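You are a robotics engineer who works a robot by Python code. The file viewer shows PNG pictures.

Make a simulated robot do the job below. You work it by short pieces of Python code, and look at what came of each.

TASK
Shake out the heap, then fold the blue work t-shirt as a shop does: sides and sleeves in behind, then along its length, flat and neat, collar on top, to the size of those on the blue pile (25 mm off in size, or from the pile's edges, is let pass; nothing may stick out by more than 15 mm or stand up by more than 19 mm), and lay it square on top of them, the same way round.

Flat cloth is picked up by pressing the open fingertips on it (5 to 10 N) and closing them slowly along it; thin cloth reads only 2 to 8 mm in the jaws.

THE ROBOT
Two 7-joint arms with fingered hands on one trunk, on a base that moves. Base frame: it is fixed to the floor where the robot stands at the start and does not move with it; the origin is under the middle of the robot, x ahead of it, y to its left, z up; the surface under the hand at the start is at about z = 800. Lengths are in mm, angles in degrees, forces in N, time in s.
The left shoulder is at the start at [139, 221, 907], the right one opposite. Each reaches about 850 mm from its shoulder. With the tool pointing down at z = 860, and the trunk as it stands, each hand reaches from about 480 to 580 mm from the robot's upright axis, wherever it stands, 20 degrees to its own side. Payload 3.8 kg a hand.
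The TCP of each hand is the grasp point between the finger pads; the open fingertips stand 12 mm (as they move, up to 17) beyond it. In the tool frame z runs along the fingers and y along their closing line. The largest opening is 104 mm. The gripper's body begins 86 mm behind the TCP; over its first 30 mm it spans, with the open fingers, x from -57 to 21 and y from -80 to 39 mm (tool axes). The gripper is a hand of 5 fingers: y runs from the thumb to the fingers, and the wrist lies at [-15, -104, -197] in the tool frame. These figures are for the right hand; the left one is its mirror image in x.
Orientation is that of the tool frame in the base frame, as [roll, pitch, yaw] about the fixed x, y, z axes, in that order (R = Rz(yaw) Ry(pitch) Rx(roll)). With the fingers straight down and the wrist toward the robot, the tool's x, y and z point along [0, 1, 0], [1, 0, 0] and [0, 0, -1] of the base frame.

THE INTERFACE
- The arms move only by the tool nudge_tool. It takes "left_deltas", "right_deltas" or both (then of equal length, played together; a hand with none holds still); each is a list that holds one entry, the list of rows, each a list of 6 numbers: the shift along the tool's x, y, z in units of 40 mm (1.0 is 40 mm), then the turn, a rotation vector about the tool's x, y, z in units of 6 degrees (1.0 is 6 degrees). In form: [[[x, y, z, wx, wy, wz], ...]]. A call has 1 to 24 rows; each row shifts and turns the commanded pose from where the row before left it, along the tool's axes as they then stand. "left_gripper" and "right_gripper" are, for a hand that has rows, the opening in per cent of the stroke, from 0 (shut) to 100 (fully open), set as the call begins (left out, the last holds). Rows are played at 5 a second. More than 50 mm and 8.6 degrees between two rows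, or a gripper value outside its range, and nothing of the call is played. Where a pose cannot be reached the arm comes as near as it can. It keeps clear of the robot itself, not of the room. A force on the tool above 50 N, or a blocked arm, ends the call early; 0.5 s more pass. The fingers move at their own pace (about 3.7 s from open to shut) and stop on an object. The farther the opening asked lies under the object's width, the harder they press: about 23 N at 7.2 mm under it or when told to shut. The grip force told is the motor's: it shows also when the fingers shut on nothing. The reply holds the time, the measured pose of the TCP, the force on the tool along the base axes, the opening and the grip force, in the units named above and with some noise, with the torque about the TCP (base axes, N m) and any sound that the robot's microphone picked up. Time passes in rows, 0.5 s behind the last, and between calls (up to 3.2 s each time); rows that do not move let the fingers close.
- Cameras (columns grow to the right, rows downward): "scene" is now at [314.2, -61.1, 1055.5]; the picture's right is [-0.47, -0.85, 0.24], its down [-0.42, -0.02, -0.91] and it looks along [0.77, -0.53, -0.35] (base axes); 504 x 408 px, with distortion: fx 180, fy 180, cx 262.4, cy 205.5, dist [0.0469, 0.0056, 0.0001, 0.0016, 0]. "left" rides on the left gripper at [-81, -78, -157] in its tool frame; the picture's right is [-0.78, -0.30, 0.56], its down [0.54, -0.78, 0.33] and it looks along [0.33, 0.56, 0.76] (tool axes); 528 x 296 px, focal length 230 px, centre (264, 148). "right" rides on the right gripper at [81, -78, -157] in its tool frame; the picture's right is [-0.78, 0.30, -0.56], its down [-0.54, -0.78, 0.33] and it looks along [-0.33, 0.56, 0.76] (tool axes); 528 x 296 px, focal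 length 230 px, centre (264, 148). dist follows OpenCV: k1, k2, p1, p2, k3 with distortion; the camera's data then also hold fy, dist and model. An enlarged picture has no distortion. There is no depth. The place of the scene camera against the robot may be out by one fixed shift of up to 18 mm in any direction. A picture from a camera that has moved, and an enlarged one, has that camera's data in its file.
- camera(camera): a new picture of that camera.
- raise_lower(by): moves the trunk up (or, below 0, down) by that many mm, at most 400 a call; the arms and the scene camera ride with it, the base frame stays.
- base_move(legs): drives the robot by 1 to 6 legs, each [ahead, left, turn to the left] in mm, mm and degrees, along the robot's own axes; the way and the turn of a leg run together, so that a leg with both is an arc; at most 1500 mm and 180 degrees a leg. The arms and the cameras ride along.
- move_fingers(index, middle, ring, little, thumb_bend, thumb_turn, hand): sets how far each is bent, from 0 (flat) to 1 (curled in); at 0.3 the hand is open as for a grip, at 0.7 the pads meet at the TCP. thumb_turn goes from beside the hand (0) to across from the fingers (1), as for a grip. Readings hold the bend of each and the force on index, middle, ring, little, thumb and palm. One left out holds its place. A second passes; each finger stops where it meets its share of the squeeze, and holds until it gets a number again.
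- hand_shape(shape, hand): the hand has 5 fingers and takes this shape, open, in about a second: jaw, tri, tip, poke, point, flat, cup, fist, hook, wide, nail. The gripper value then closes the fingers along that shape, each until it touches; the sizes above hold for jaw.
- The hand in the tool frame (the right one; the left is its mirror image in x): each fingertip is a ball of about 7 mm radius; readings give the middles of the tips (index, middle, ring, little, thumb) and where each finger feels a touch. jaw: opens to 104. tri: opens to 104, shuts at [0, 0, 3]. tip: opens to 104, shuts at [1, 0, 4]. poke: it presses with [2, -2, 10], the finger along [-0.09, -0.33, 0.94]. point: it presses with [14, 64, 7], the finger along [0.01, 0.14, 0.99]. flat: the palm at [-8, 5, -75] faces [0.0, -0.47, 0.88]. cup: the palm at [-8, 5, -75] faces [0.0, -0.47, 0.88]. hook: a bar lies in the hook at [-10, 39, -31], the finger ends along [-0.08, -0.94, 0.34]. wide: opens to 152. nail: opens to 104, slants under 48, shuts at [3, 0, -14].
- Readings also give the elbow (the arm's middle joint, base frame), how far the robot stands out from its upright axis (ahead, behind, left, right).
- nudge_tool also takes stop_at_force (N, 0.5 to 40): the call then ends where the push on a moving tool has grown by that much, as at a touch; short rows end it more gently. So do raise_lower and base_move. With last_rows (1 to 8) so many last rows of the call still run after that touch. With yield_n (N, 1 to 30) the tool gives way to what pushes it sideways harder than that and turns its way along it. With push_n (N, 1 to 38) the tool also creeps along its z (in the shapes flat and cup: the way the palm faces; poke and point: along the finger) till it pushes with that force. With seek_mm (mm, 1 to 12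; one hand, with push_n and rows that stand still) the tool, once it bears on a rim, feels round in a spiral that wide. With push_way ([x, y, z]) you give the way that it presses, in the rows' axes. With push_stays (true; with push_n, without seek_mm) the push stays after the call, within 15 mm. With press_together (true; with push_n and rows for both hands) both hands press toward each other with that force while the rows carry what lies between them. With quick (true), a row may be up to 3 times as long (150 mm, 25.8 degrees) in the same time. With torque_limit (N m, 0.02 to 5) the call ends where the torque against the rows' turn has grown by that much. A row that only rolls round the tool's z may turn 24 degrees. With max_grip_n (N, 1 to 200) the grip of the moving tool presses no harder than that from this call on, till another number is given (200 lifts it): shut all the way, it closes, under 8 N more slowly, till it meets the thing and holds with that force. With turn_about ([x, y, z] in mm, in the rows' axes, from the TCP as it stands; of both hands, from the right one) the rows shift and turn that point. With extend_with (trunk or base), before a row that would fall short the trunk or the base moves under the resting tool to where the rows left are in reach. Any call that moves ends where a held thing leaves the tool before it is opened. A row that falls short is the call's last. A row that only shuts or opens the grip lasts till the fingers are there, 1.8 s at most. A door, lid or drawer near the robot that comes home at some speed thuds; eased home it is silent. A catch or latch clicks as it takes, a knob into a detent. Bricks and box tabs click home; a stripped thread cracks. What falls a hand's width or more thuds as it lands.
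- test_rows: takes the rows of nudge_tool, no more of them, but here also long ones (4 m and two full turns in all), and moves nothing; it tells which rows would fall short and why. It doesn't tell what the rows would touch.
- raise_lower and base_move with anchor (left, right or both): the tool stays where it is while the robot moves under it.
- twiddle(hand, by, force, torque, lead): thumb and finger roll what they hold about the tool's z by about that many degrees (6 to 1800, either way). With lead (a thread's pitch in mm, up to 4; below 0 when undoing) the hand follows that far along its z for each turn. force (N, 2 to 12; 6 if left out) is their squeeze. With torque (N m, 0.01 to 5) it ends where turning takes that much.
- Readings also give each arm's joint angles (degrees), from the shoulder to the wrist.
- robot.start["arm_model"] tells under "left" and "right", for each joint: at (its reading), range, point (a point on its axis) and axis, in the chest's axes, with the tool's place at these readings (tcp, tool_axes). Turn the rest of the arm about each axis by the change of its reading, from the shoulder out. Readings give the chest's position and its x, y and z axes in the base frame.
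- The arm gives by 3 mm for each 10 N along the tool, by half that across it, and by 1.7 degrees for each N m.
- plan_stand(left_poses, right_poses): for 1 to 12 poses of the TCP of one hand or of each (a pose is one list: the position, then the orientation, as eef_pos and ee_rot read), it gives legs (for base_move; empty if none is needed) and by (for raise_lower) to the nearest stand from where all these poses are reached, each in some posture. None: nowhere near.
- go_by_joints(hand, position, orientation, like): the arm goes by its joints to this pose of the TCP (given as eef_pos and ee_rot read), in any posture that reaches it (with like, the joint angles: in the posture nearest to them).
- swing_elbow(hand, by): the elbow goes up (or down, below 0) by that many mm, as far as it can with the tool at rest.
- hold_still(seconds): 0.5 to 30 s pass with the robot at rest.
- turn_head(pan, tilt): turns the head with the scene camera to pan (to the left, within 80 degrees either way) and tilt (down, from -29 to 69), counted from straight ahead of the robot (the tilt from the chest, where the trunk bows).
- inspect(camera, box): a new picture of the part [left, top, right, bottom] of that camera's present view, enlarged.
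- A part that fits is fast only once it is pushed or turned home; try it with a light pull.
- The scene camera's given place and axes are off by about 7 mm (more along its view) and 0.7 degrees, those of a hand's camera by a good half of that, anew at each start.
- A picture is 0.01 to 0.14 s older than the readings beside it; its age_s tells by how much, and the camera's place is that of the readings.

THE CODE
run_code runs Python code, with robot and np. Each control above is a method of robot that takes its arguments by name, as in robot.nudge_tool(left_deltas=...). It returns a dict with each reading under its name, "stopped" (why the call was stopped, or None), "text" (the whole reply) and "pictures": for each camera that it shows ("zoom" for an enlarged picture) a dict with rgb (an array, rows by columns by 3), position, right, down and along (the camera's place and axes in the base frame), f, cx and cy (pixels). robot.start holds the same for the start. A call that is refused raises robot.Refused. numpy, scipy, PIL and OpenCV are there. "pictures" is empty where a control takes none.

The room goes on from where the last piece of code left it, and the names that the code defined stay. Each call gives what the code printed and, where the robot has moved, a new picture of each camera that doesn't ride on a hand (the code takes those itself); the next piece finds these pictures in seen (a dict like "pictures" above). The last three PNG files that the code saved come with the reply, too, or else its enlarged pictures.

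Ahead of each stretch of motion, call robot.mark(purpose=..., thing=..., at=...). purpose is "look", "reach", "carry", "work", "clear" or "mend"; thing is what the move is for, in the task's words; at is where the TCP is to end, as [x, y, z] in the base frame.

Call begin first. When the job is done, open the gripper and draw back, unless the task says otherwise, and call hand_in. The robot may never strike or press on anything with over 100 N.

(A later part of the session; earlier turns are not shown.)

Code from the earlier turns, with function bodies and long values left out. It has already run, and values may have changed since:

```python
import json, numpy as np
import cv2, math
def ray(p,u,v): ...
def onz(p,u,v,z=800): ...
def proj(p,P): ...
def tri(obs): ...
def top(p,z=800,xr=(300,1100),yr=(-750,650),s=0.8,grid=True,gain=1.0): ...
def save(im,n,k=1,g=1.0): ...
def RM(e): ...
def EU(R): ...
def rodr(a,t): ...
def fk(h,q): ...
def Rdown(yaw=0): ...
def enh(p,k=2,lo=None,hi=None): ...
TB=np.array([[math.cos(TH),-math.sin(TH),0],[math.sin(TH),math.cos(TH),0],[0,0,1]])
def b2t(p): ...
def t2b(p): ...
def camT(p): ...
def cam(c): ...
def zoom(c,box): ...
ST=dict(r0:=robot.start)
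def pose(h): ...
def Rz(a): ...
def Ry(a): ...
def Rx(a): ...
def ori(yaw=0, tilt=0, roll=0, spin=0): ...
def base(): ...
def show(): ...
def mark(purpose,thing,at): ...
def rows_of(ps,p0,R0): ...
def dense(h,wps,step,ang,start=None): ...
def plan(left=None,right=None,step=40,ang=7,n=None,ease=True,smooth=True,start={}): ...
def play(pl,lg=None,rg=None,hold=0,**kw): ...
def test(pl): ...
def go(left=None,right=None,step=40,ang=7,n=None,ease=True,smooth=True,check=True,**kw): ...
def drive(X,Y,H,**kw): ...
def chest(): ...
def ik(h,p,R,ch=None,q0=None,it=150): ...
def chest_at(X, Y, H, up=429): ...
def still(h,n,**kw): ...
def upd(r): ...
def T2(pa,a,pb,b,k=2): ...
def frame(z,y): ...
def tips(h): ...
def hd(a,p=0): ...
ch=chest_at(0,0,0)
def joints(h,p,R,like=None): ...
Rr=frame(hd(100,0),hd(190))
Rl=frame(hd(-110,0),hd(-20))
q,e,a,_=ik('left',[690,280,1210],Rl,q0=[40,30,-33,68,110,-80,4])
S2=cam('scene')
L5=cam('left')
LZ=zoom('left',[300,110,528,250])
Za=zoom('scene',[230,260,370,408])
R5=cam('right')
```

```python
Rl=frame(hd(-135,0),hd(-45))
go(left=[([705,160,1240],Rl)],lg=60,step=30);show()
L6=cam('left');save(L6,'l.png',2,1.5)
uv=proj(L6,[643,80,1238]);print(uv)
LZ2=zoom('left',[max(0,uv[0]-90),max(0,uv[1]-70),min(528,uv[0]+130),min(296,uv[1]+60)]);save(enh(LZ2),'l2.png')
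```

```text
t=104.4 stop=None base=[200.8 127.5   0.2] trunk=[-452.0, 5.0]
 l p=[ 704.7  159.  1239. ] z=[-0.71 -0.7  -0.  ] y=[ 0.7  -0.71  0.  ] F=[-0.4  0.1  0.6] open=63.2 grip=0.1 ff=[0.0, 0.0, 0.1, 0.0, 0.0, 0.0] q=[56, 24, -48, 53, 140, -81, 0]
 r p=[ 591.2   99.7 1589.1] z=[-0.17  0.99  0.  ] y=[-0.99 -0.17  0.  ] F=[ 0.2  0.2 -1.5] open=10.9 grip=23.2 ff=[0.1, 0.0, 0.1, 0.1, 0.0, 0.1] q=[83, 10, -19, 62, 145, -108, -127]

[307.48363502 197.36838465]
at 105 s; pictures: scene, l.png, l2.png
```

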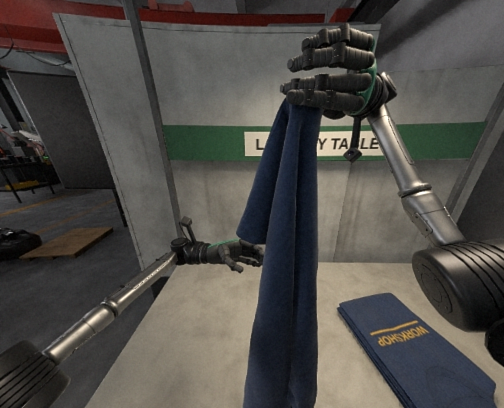

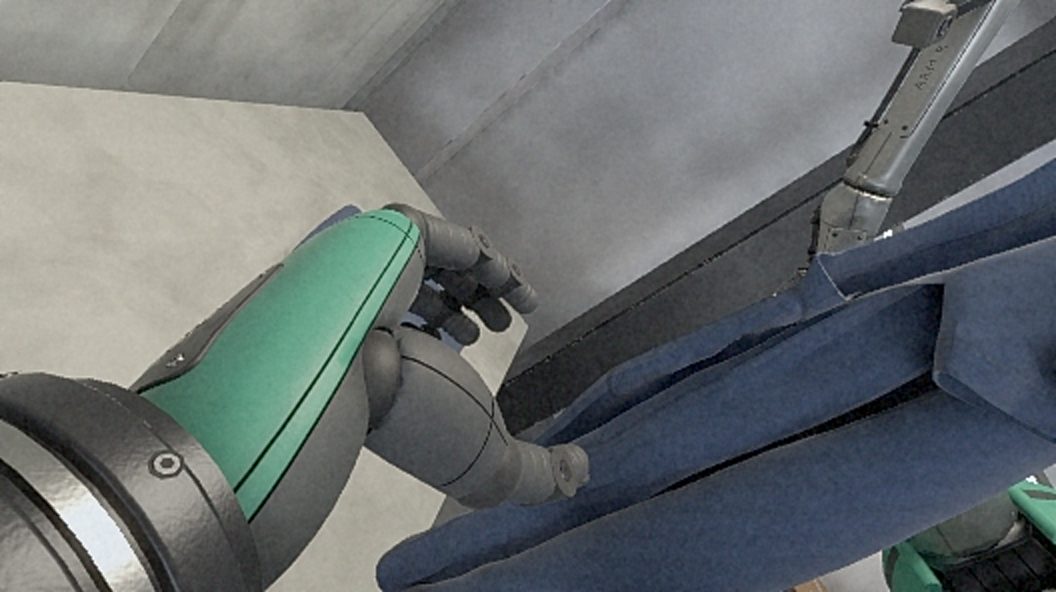

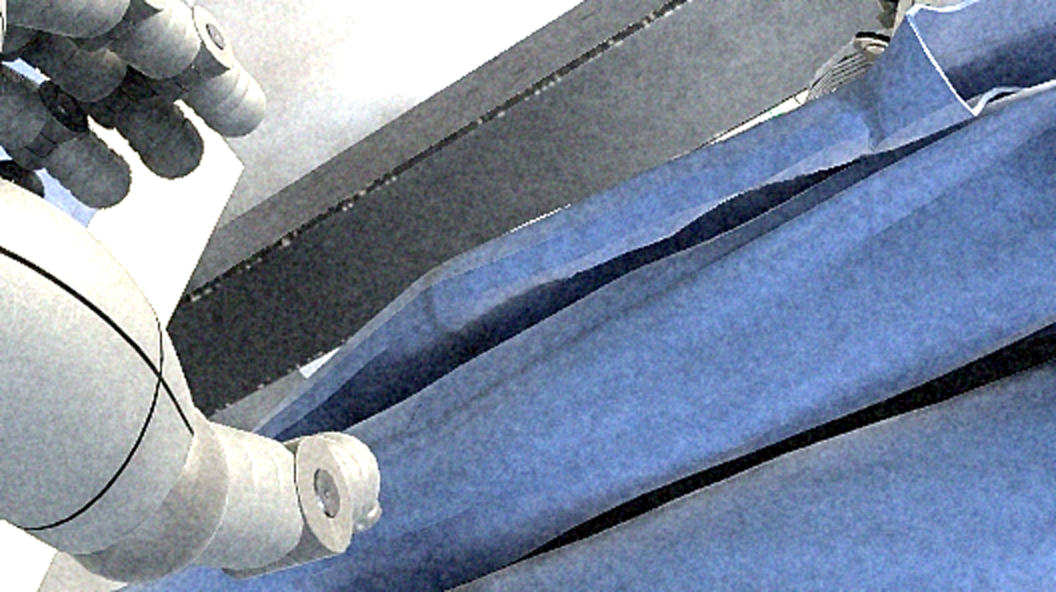

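```python
print('collar',T2(LZ,(645,134),LZ2,(910,12)))
print('seam',T2(LZ,(296,360),LZ2,(428,275)))
print('seam in',T2(LZ,(305,402),LZ2,(445,328)))
print('rib',T2(LZ,(622,190),LZ2,(852,82)),T2(LZ,(715,210),LZ2,(975,112)))
print('sleeve1',T2(L5,(957,352),L6,(935,375)))
print('fold',T2(L5,(962,307),L6,(943,287)))
print(L6['position'])
for uv in[(430,410),(600,325),(600,440),(700,480)]:
    o,d=ray(LZ2,uv[0]/2,uv[1]/2);print(uv,[(o+d*(y-o[1])/d[1]).round().tolist() for y in(60,80,100,120)])
```

```text
collar (array([ 655.,   83., 1366.]), 0.1)
seam (array([ 640.,   41., 1231.]), 0.1)
seam in (array([ 624.,   46., 1226.]), 0.5)
rib (array([ 643.,   74., 1352.]), 1.4) (array([ 625.,   80., 1368.]), 1.1)
sleeve1 (array([ 601.,  123., 1373.]), 1.4)
fold (array([ 616.,   90., 1400.]), 0.7)
[ 760.45362197  325.51394568 1320.7       ]
(430, 410) [[611.0, 60.0, 1212.0], [622.0, 80.0, 1220.0], [634.0, 100.0, 1229.0], [645.0, 120.0, 1237.0]]
(600, 325) [[610.0, 60.0, 1267.0], [622.0, 80.0, 1271.0], [633.0, 100.0, 1275.0], [644.0, 120.0, 1279.0]]
(600, 440) [[579.0, 60.0, 1248.0], [593.0, 80.0, 1253.0], [606.0, 100.0, 1259.0], [620.0, 120.0, 1264.0]]
(700, 480) [[554.0, 60.0, 1264.0], [570.0, 80.0, 1268.0], [585.0, 100.0, 1272.0], [601.0, 120.0, 1277.0]]
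at 105 s; pictures: none, as the robot has not moved
```

```python
Rl=frame(hd(-152,0),hd(-62))
G=np.array([616,44,1238.])
mark('reach','second shoulder of the blue work t-shirt',G)
pl=plan(left=[([695,85,1239],frame(hd(-147,0),hd(-57))),([665,50,1238],Rl)],step=25);print(test(pl))
print(test(plan(left=[([695,85,1239],frame(hd(-147,0),hd(-57))),([665,50,1238],Rl),(G,Rl)],step=25)))
```

```text
(6, 'every row is in reach')
(8, 'every row is in reach')
at 105 s; pictures: scene
```

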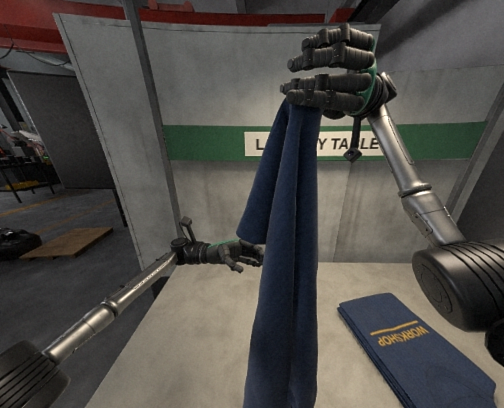

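```python
play(pl,lg=40);show();print(tips('left').round())
L7=cam('left');save(L7,'l.png',2,1.5)
uv=proj(L7,[640,41,1231]);print(uv*2)
LZ3=zoom('left',[200,110,400,260]);save(enh(LZ3),'l2.png')
```

```text
t=106.8 stop=None base=[200.8 127.5   0.2] trunk=[-452.0, 5.0]
 l p=[ 664.5   50.4 1237.7] z=[-0.88 -0.48  0.  ] y=[ 0.48 -0.88 -0.  ] F=[-0.6  0.1  0.3] open=41.5 grip=0.0 ff=[0.0, 0.0, 0.1, 0.1, 0.0, 0.1] q=[63, 4, -51, 36, 136, -91, -3]
 r p=[ 591.1  100.  1589.2] z=[-0.17  0.99  0.  ] y=[-0.99 -0.17  0.  ] F=[-0.1 -0.1 -1.3] open=10.9 grip=22.8 ff=[0.1, 0.0, 0.1, 0.0, 0.0, 0.0] q=[83, 10, -19, 62, 145, -108, -127]

[[ 674.   23. 1243.]
 [ 674.   23. 1227.]
 [ 677.   26. 1210.]
 [ 689.   29. 1195.]
 [ 649.   75. 1238.]]
[552.0694846  405.74132996]
at 107 s; pictures: scene, l.png, l2.png
```

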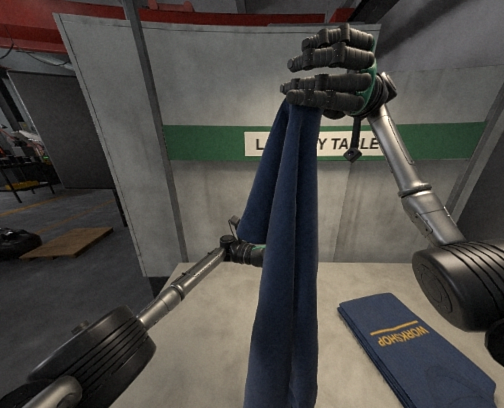

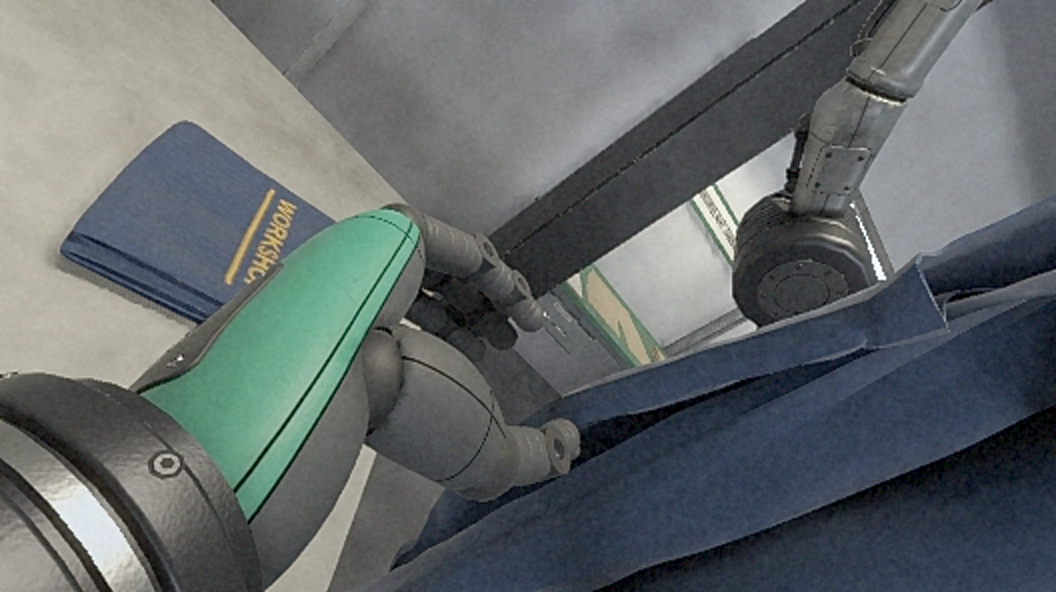

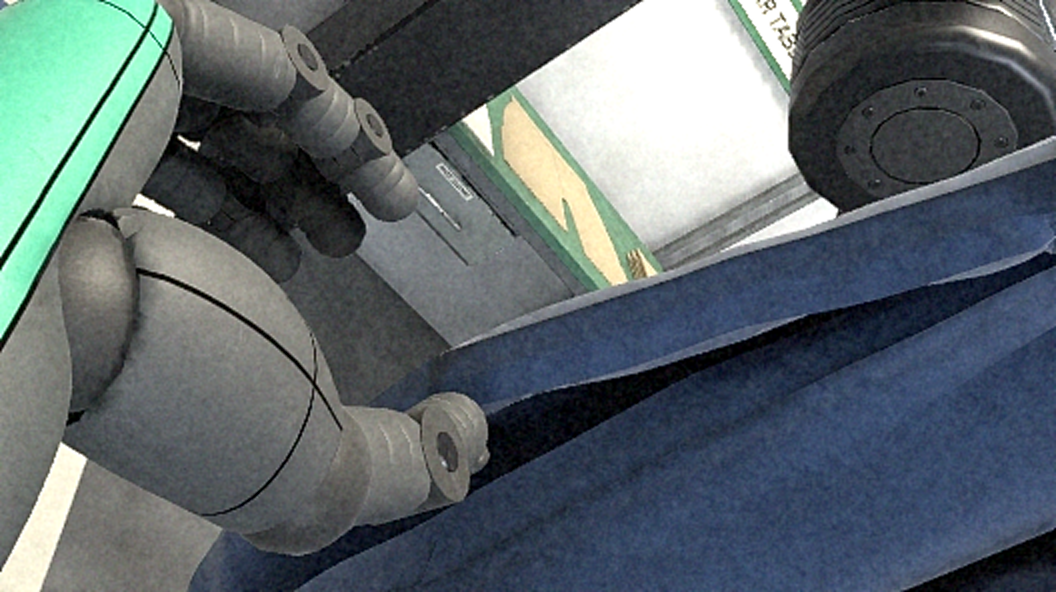

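```python
go(left=[([616,39,1238],Rl)],step=15)
still('left',8,left_gripper=0);show();print(ST['left_fingertips'])
L7=cam('left');save(L7,'l.png',2,1.8)
```

```text
t=112.5 stop=None base=[200.8 127.5   0.2] trunk=[-452.0, 5.0]
 l p=[ 616.6   39.3 1238.6] z=[-0.88 -0.47 -0.  ] y=[ 0.47 -0.88 -0.  ] F=[-0.2 -0.2  0.6] open=0.0 grip=23.3 ff=[0.1, 0.0, 0.0, 0.1, 0.0, 0.0] q=[55, 13, -54, 60, 137, -80, 2]
 r p=[ 591.2   99.9 1589.1] z=[-0.17  0.99  0.  ] y=[-0.99 -0.17  0.  ] F=[ 0.1 -0.3 -1.4] open=10.9 grip=22.7 ff=[0.0, 0.0, 0.0, 0.0, 0.1, 0.0] q=[83, 10, -19, 62, 145, -108, -127]

[[-7.1, 5.0, 2.9], [7.3, 2.8, 6.4], [28.2, -0.1, 1.8], [44.2, 1.9, -11.8], [-1.4, -7.2, 4.3]]
at 113 s; pictures: scene, l.png
```

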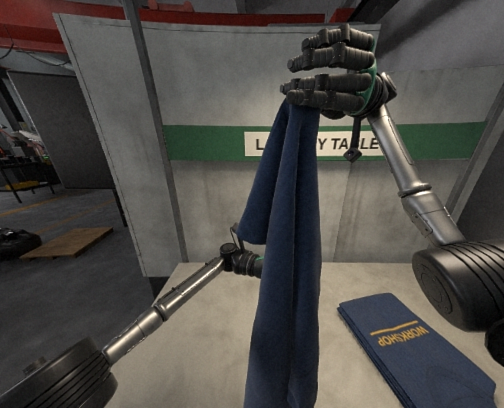

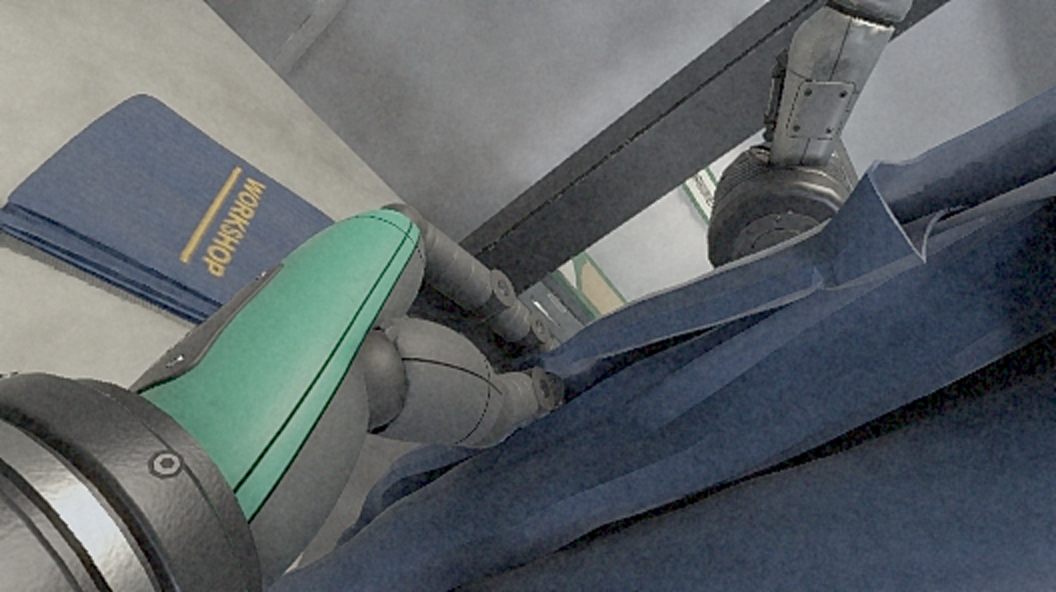

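```python
save(zoom('left',[215,145,325,225]),'l2.png',2,2.2)
```

```text
at 113 s; pictures: l2.png
```

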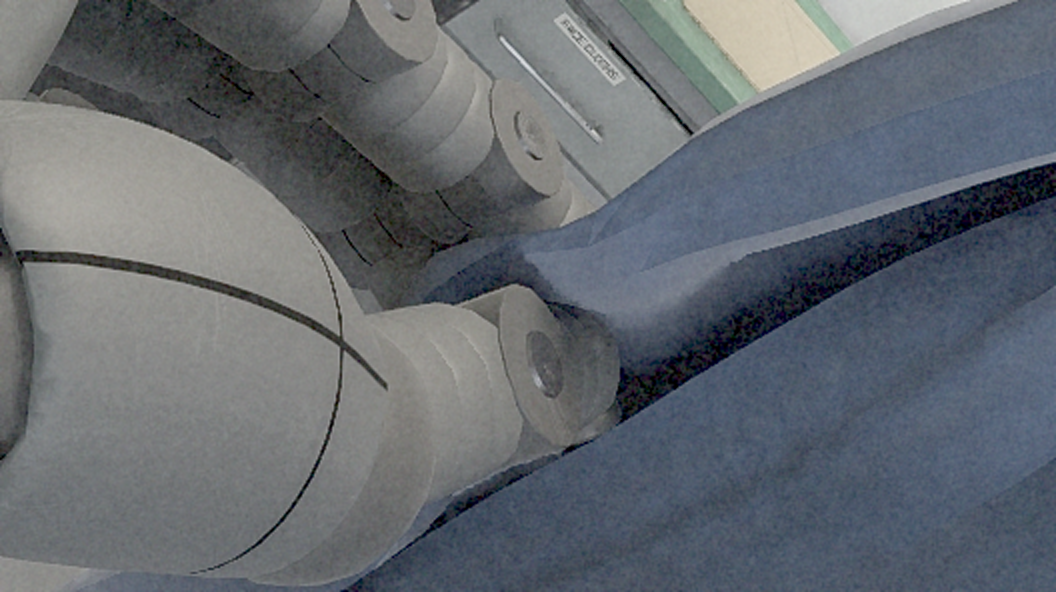

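```python
def roll_r(h,a): # right hand, z horizontal at heading h; a=0 handshake, 90 palm down, 180 thumb down
    z=hd(h);y=hd(h-90)*math.cos(math.radians(a))+np.array([0,0,1.])*math.sin(math.radians(a));return frame(z,y)
Lw=[([680,150,1290],frame(hd(-120,-10),hd(-30))),([680,260,1400],frame(hd(-85,-30),hd(-5,10))),([660,260,1530],frame(hd(-55,-50),hd(-10,25))),([640,170,1600],ori(-15,35))]
Rw=[([590,40,1570],roll_r(90,160)),([600,-20,1480],roll_r(75,115)),([610,-10,1370],roll_r(70,65)),([620,60,1290],roll_r(70,20))]
pl=plan(left=Lw,right=Rw,step=35,ang=7);print(test(pl))
print([round(np.linalg.norm(a[0]-b[0])) for a,b in zip(pl['left'],pl['right'])])
```

```text
(27, 'every row is in reach')
[350, 338, 330, 323, 316, 310, 306, 303, 304, 306, 307, 305, 297, 291, 288, 288, 293, 300, 309, 320, 326, 328, 327, 326, 325, 328, 330]
at 113 s; pictures: scene
```

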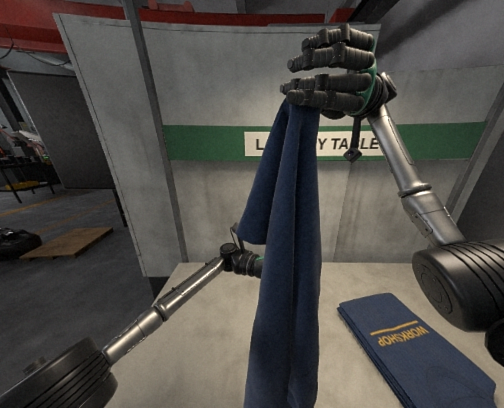

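```python
mark('work','blue work t-shirt (shake out)',[640,170,1600])
play(pl);show();print(ST['left_fingertips'],ST['right_fingertips'])
S2=cam('scene');save(S2,'s.png',2,1.5)
save(cam('right'),'r.png',2,1.8)
```

```text
t=119.0 stop=None base=[200.8 127.5   0.2] trunk=[-452.0, 5.0]
 l p=[ 639.9  169.6 1599.4] z=[ 0.56 -0.14 -0.82] y=[ 0.79 -0.21  0.58] F=[-0.4 -0.4 -1.7] open=0.0 grip=23.3 ff=[0.0, 0.0, 0.0, 0.0, 0.0, 0.0] q=[115, 35, -57, 108, 62, -89, 54]
 r p=[ 620.    60.4 1290.8] z=[0.34 0.94 0.  ] y=[ 0.88 -0.32  0.35] F=[0.2 0.2 0.2] open=10.9 grip=22.9 ff=[0.1, 0.1, 0.0, 0.1, 0.0, 0.0] q=[-5, 49, -19, 136, 144, 10, -28]

[[-7.1, 5.0, 2.9], [7.7, 2.5, 4.8], [28.2, -0.1, 1.8], [44.2, 1.9, -11.8], [-1.6, -7.0, 3.7]] [[6.1, 37.8, 6.4], [-9.6, -7.7, 0.7], [-26.9, 19.0, 1.1], [-42.6, 20.4, -12.0], [6.9, 23.2, -8.5]]
at 120 s; pictures: scene, s.png, r.png
```

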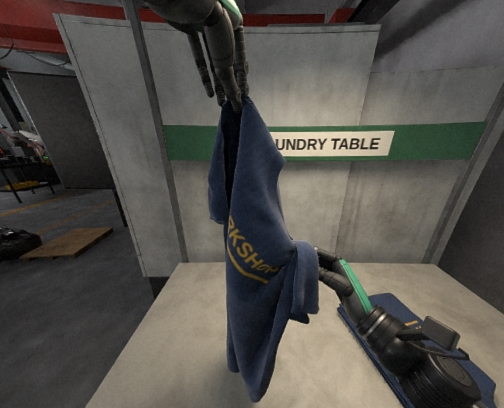

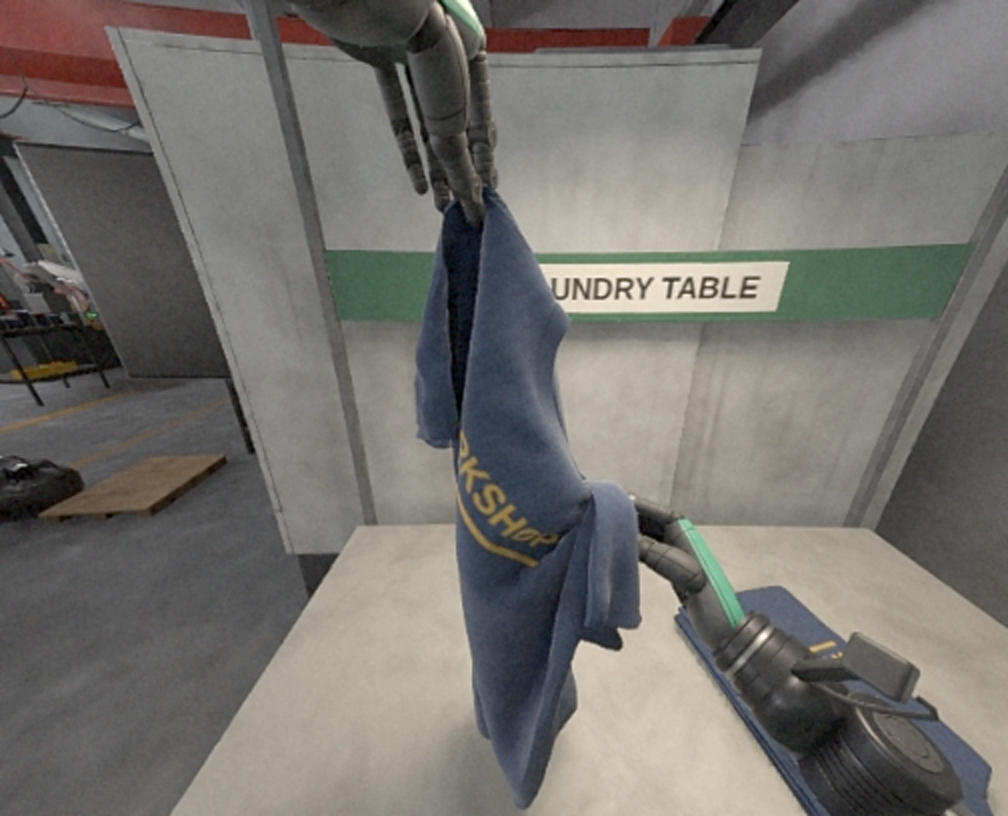

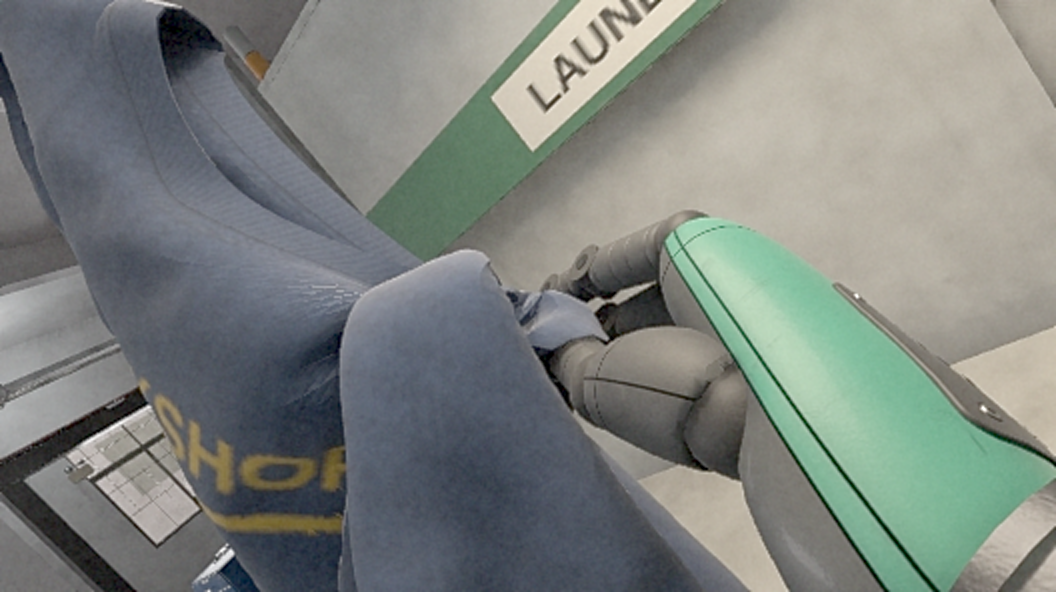

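```python
mark('clear','blue work t-shirt',[600,-70,1190])
p,R=pose('right')
go(right=[(p+[0,0,-5],R)],n=6,rg=60)
go(right=[([600,-20,1240],roll_r(72,10)),([600,-70,1190],roll_r(75,0))],step=25);
upd(robot.hold_still(seconds=2));show()
S2=cam('scene');save(S2,'s.png',2,1.5)
R6=cam('right');save(R6,'r.png',2,1.8)
```

```text
t=126.6 stop=None base=[200.8 127.5   0.2] trunk=[-452.0, 5.0]
 l p=[ 640.2  170.1 1599.6] z=[ 0.56 -0.15 -0.82] y=[ 0.79 -0.21  0.58] F=[ 0.1 -0.6 -1.1] open=0.0 grip=22.9 ff=[0.0, 0.0, 0.0, 0.1, 0.0, 0.0] q=[115, 35, -57, 107, 62, -89, 54]
 r p=[ 599.8  -70.3 1190. ] z=[ 0.26  0.97 -0.  ] y=[ 0.97 -0.26 -0.  ] F=[0.1 0.1 0.1] open=62.2 grip=0.0 ff=[0.1, 0.1, 0.0, 0.0, 0.0, 0.0] q=[-33, 48, 12, 124, 139, -20, -4]
at 127 s; pictures: scene, s.png, r.png
```

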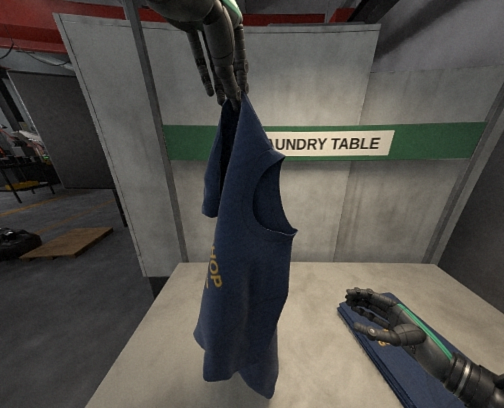

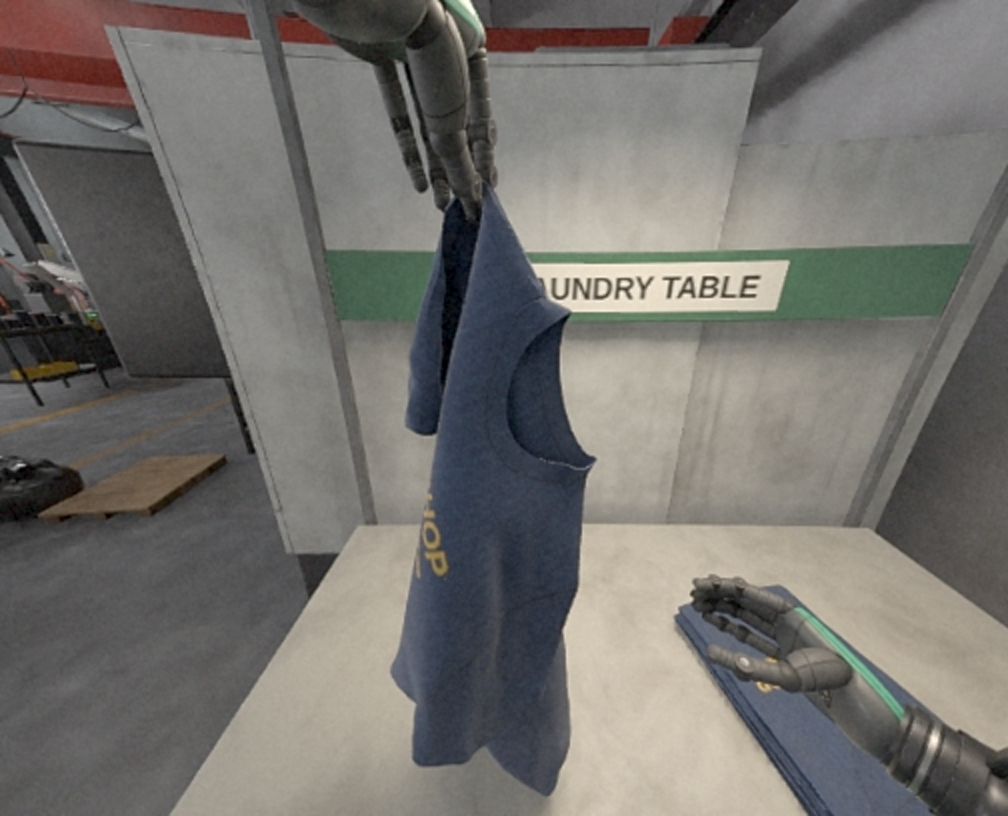

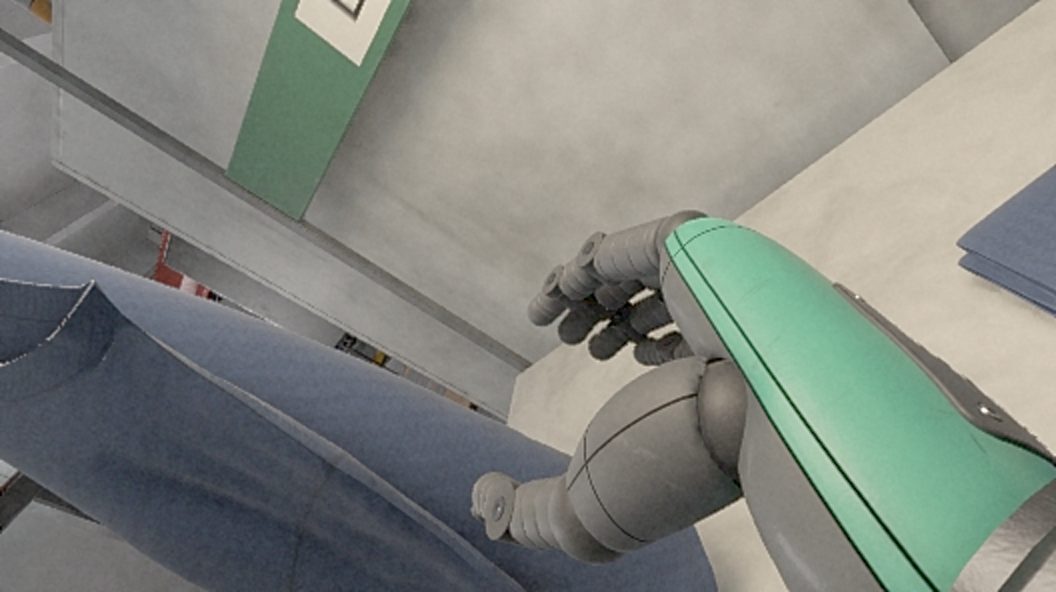

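```python
Za=zoom('scene',[220,210,340,330]);save(enh(Za),'z.png')
RZ=zoom('right',[0,110,280,296]);save(enh(RZ),'r.png')
```

```text
at 131 s; pictures: z.png, r.png
```

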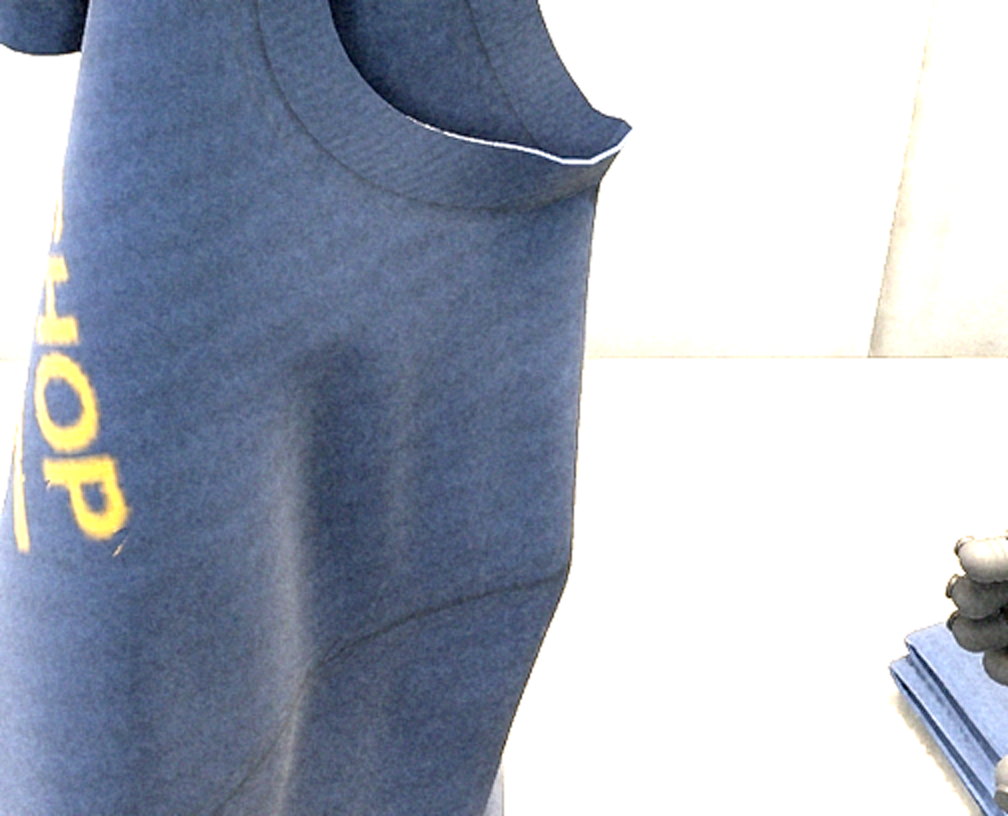

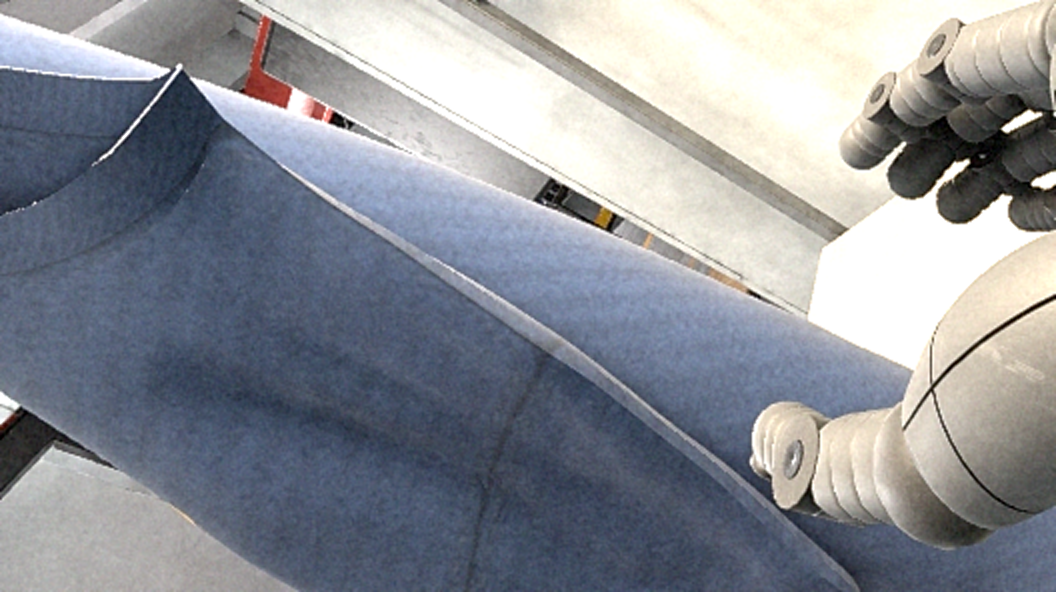

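```python
print('collar',T2(Za,(630,128),RZ,(180,68)))
print('seam',T2(Za,(568,570),RZ,(556,348)))
print('seam in',T2(Za,(318,662),RZ,(470,585)),T2(Za,(430,610),RZ,(492,460)))
print(proj(Za,tips('right'))*2)
```

```text
collar (array([ 637.,   55., 1364.]), 0.3)
seam (array([ 614.,   68., 1217.]), 0.6)
seam in (array([ 568.,  146., 1204.]), 19.3) (array([ 591.,  113., 1216.]), 7.4)
[[ 979.50682053  561.22567404]
 [ 972.18013283  593.77656409]
 [ 971.65437582  631.40086366]
 [1004.83244341  667.8788435 ]
 [1022.06634609  784.60459329]]
at 131 s; pictures: none, as the robot has not moved
```

```python
G=np.array([609,92,1224.]);Rg=roll_r(98,0)
mark('reach','shoulder of the blue work t-shirt',G)
go(right=[([617,20,1220],Rg),(G,Rg)],step=25,rg=45);show()
R6=cam('right');save(R6,'r0.png',2,1.8)
still('right',8,right_gripper=0);show();print(ST['right_fingertips'])
R6=cam('right');save(R6,'r.png',2,1.8)
Za=zoom('scene',[220,220,370,340]);save(enh(Za),'z.png')
```

```text
t=133.4 stop=None base=[200.8 127.5   0.2] trunk=[-452.0, 5.0]
 l p=[ 640.5  170.2 1599.4] z=[ 0.56 -0.15 -0.82] y=[ 0.79 -0.21  0.58] F=[-0.5 -0.5 -1.2] open=0.0 grip=22.4 ff=[0.1, 0.0, 0.1, 0.0, 0.0, 0.1] q=[115, 35, -57, 108, 62, -89, 54]
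 r p=[ 608.9   92.1 1224.3] z=[-0.14  0.99  0.01] y=[0.99 0.14 0.01] F=[ 0.3 -0.5  0.4] open=46.2 grip=0.1 ff=[0.0, 0.1, 0.0, 0.0, 0.1, 0.0] q=[11, 53, -31, 119, 130, -20, 11]

t=137.6 stop=None base=[200.8 127.5   0.2] trunk=[-452.0, 5.0]
 l p=[ 640.3  170.1 1599.5] z=[ 0.56 -0.15 -0.82] y=[ 0.79 -0.21  0.58] F=[-0.3 -0.3 -1.6] open=0.0 grip=22.7 ff=[0.0, 0.0, 0.0, 0.0, 0.1, 0.1] q=[115, 35, -57, 108, 62, -89, 54]
 r p=[ 608.2   92.1 1223.8] z=[-0.14  0.99  0.01] y=[0.99 0.14 0.01] F=[-0.  -0.2  0.1] open=0.0 grip=22.9 ff=[0.1, 0.1, 0.0, 0.1, 0.1, 0.0] q=[11, 53, -31, 119, 130, -20, 11]

[[5.6, 4.9, 5.0], [-11.8, 2.4, 3.9], [-27.4, -0.8, -0.2], [-43.9, 1.1, -12.3], [-0.4, -7.3, 4.6]]
at 138 s; pictures: scene, r0.png, r.png, z.png
```

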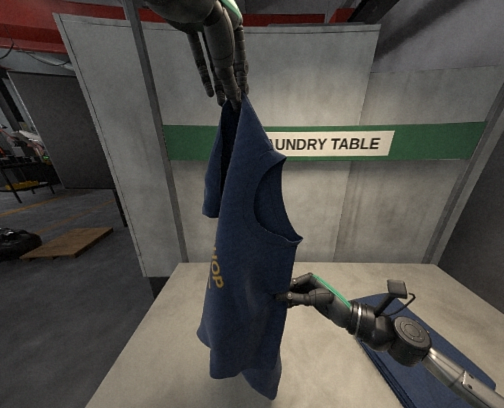

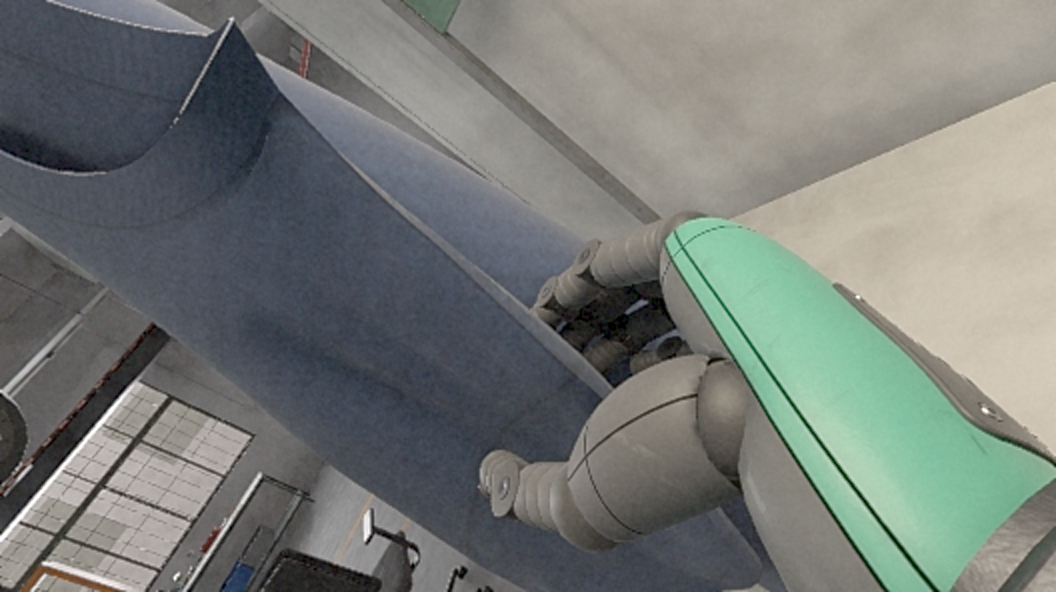

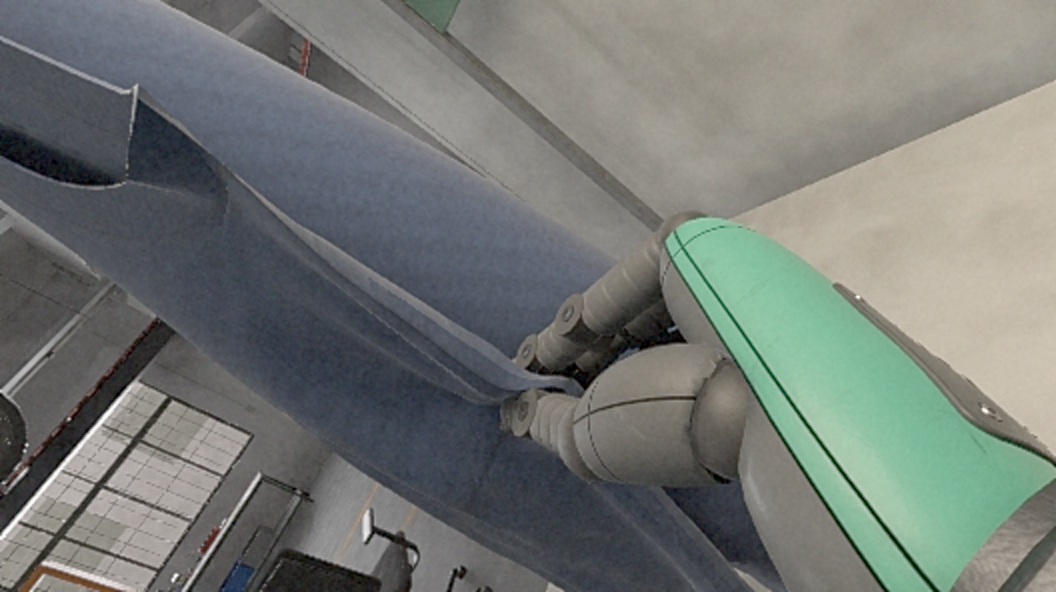

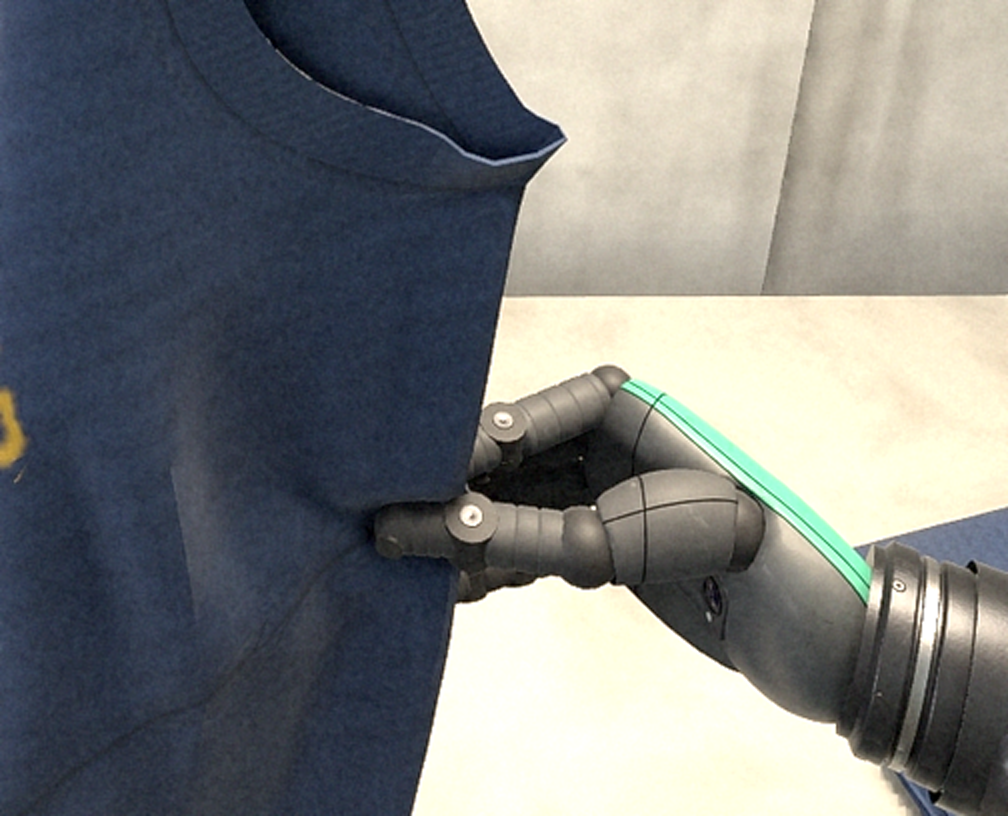

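```python
mark('work','blue work t-shirt (shake out)',[640,-60,1530])
pl=plan(left=[([640,260,1580],ori(-10,35)),([640,325,1530],ori(-5,35))],right=[([625,-30,1350],frame(hd(70,-35),hd(0,20))),([640,-60,1530],ori(5,35))],step=35)
print(test(pl),[round(np.linalg.norm(a[0]-b[0])) for a,b in zip(pl['left'],pl['right'])])
play(pl);upd(robot.hold_still(seconds=1));show()
S2=cam('scene');save(S2,'s.png',2,1.5)
```

```text
(15, 'every row is in reach') [381, 376, 373, 372, 372, 372, 371, 369, 368, 368, 369, 372, 376, 382, 385]
t=142.5 stop=None base=[200.8 127.5   0.2] trunk=[-452.0, 5.0]
 l p=[ 640.5  324.8 1530.2] z=[ 0.57 -0.05 -0.82] y=[ 0.82 -0.07  0.57] F=[-0.5 -0.4 -0.3] open=0.0 grip=23.5 ff=[0.0, 0.0, 0.0, 0.0, 0.0, 0.0] q=[104, 64, -53, 124, 65, -84, 51]
 r p=[ 641.7  -58.7 1530.5] z=[ 0.57  0.05 -0.82] y=[0.82 0.07 0.57] F=[ 0.4  0.4 -1. ] open=0.0 grip=22.9 ff=[0.0, 0.0, 0.1, 0.0, 0.0, 0.0] q=[11, 132, 29, 124, 88, -44, 64]
at 143 s; pictures: scene, s.png
```

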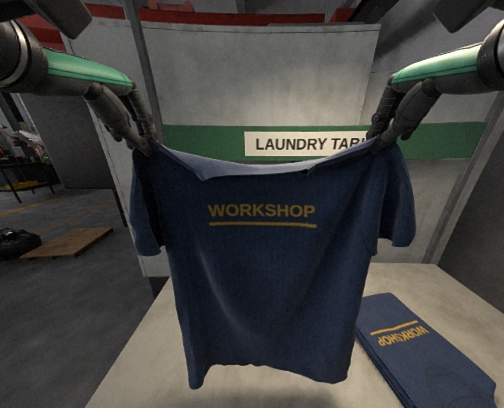

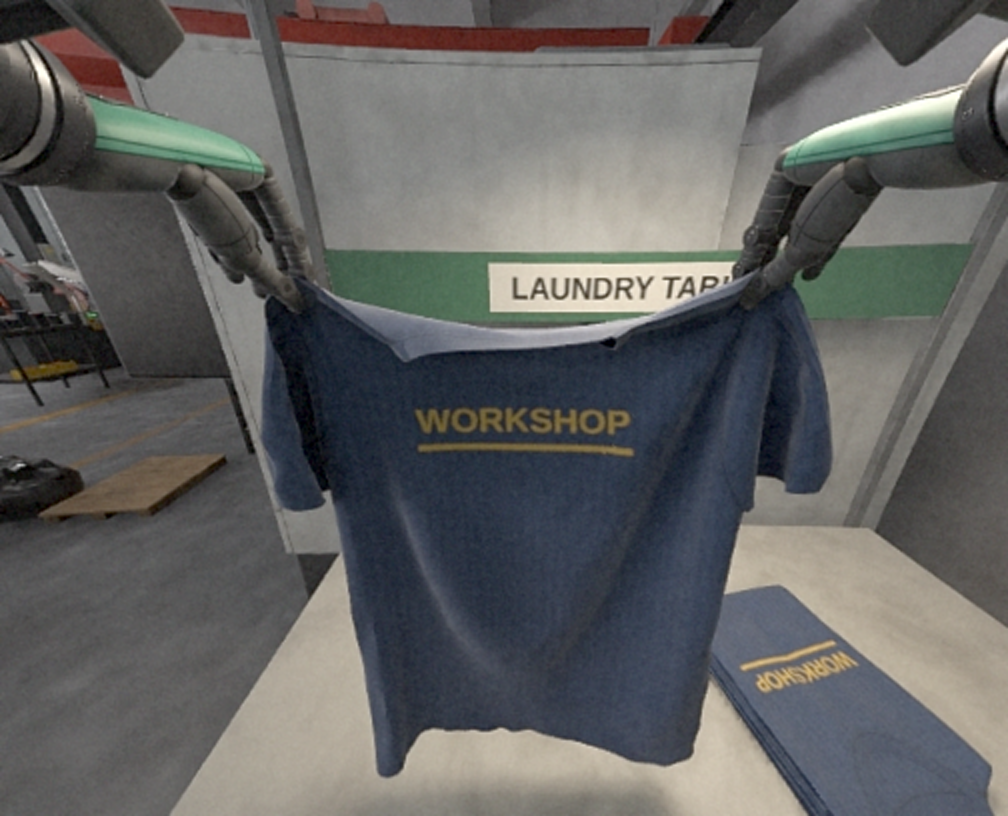

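```python
print(ST['left_elbow'],ST['right_elbow'])
mark('work','blue work t-shirt (shake out)',[660,-68,1500])
go(left=[([660,334,1500],ori(-5,15))],right=[([660,-68,1500],ori(5,15))],step=20,ang=5);show()
def offs(seq,**kw):
    pl={h:[(pose(h)[0]+np.array(d,float),pose(h)[1]) for d in seq] for h in('left','right')}
    return play(pl,**kw)
offs([[10,0,50],[10,0,50],[-40,0,-10],[-40,0,-10],[10,0,50],[10,0,50],[-40,0,-10],[-40,0,-10],[-15,0,-3],[0,0,0]],quick=True)
upd(robot.hold_still(seconds=1.5));show()
S2=cam('scene');save(S2,'s.png',2,1.5)
```

```text
[528.0, 455.1, 1432.9] [87.0, -348.9, 1586.9]
t=144.8 stop=None base=[200.8 127.5   0.2] trunk=[-452.0, 5.0]
 l p=[ 660.3  333.7 1500. ] z=[ 0.26 -0.02 -0.97] y=[ 0.96 -0.09  0.26] F=[-0.7 -1.1 -0.8] open=0.0 grip=22.7 ff=[0.0, 0.0, 0.1, 0.0, 0.1, 0.0] q=[105, 56, -56, 109, 74, -95, 43]
 r p=[ 661.2  -68.7 1500.3] z=[ 0.26  0.02 -0.97] y=[0.96 0.09 0.26] F=[ 0.4  1.6 -0.9] open=0.0 grip=22.8 ff=[0.0, 0.0, 0.1, 0.0, 0.0, 0.1] q=[-5, 134, 38, 108, 109, -56, 42]

t=148.9 stop=None base=[200.8 127.5   0.2] trunk=[-452.0, 5.0]
 l p=[ 659.7  333.8 1500.2] z=[ 0.26 -0.02 -0.97] y=[ 0.96 -0.08  0.26] F=[-0.6 -1.5 -0.6] open=0.0 grip=22.7 ff=[0.0, 0.0, 0.0, 0.0, 0.1, 0.1] q=[105, 56, -56, 109, 74, -96, 43]
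 r p=[ 660.8  -68.5 1500.4] z=[ 0.26  0.02 -0.97] y=[0.96 0.09 0.26] F=[ 0.3  1.3 -1. ] open=0.0 grip=22.6 ff=[0.0, 0.1, 0.1, 0.1, 0.1, 0.1] q=[-7, 133, 41, 108, 107, -58, 43]
at 149 s; pictures: scene, s.png
```

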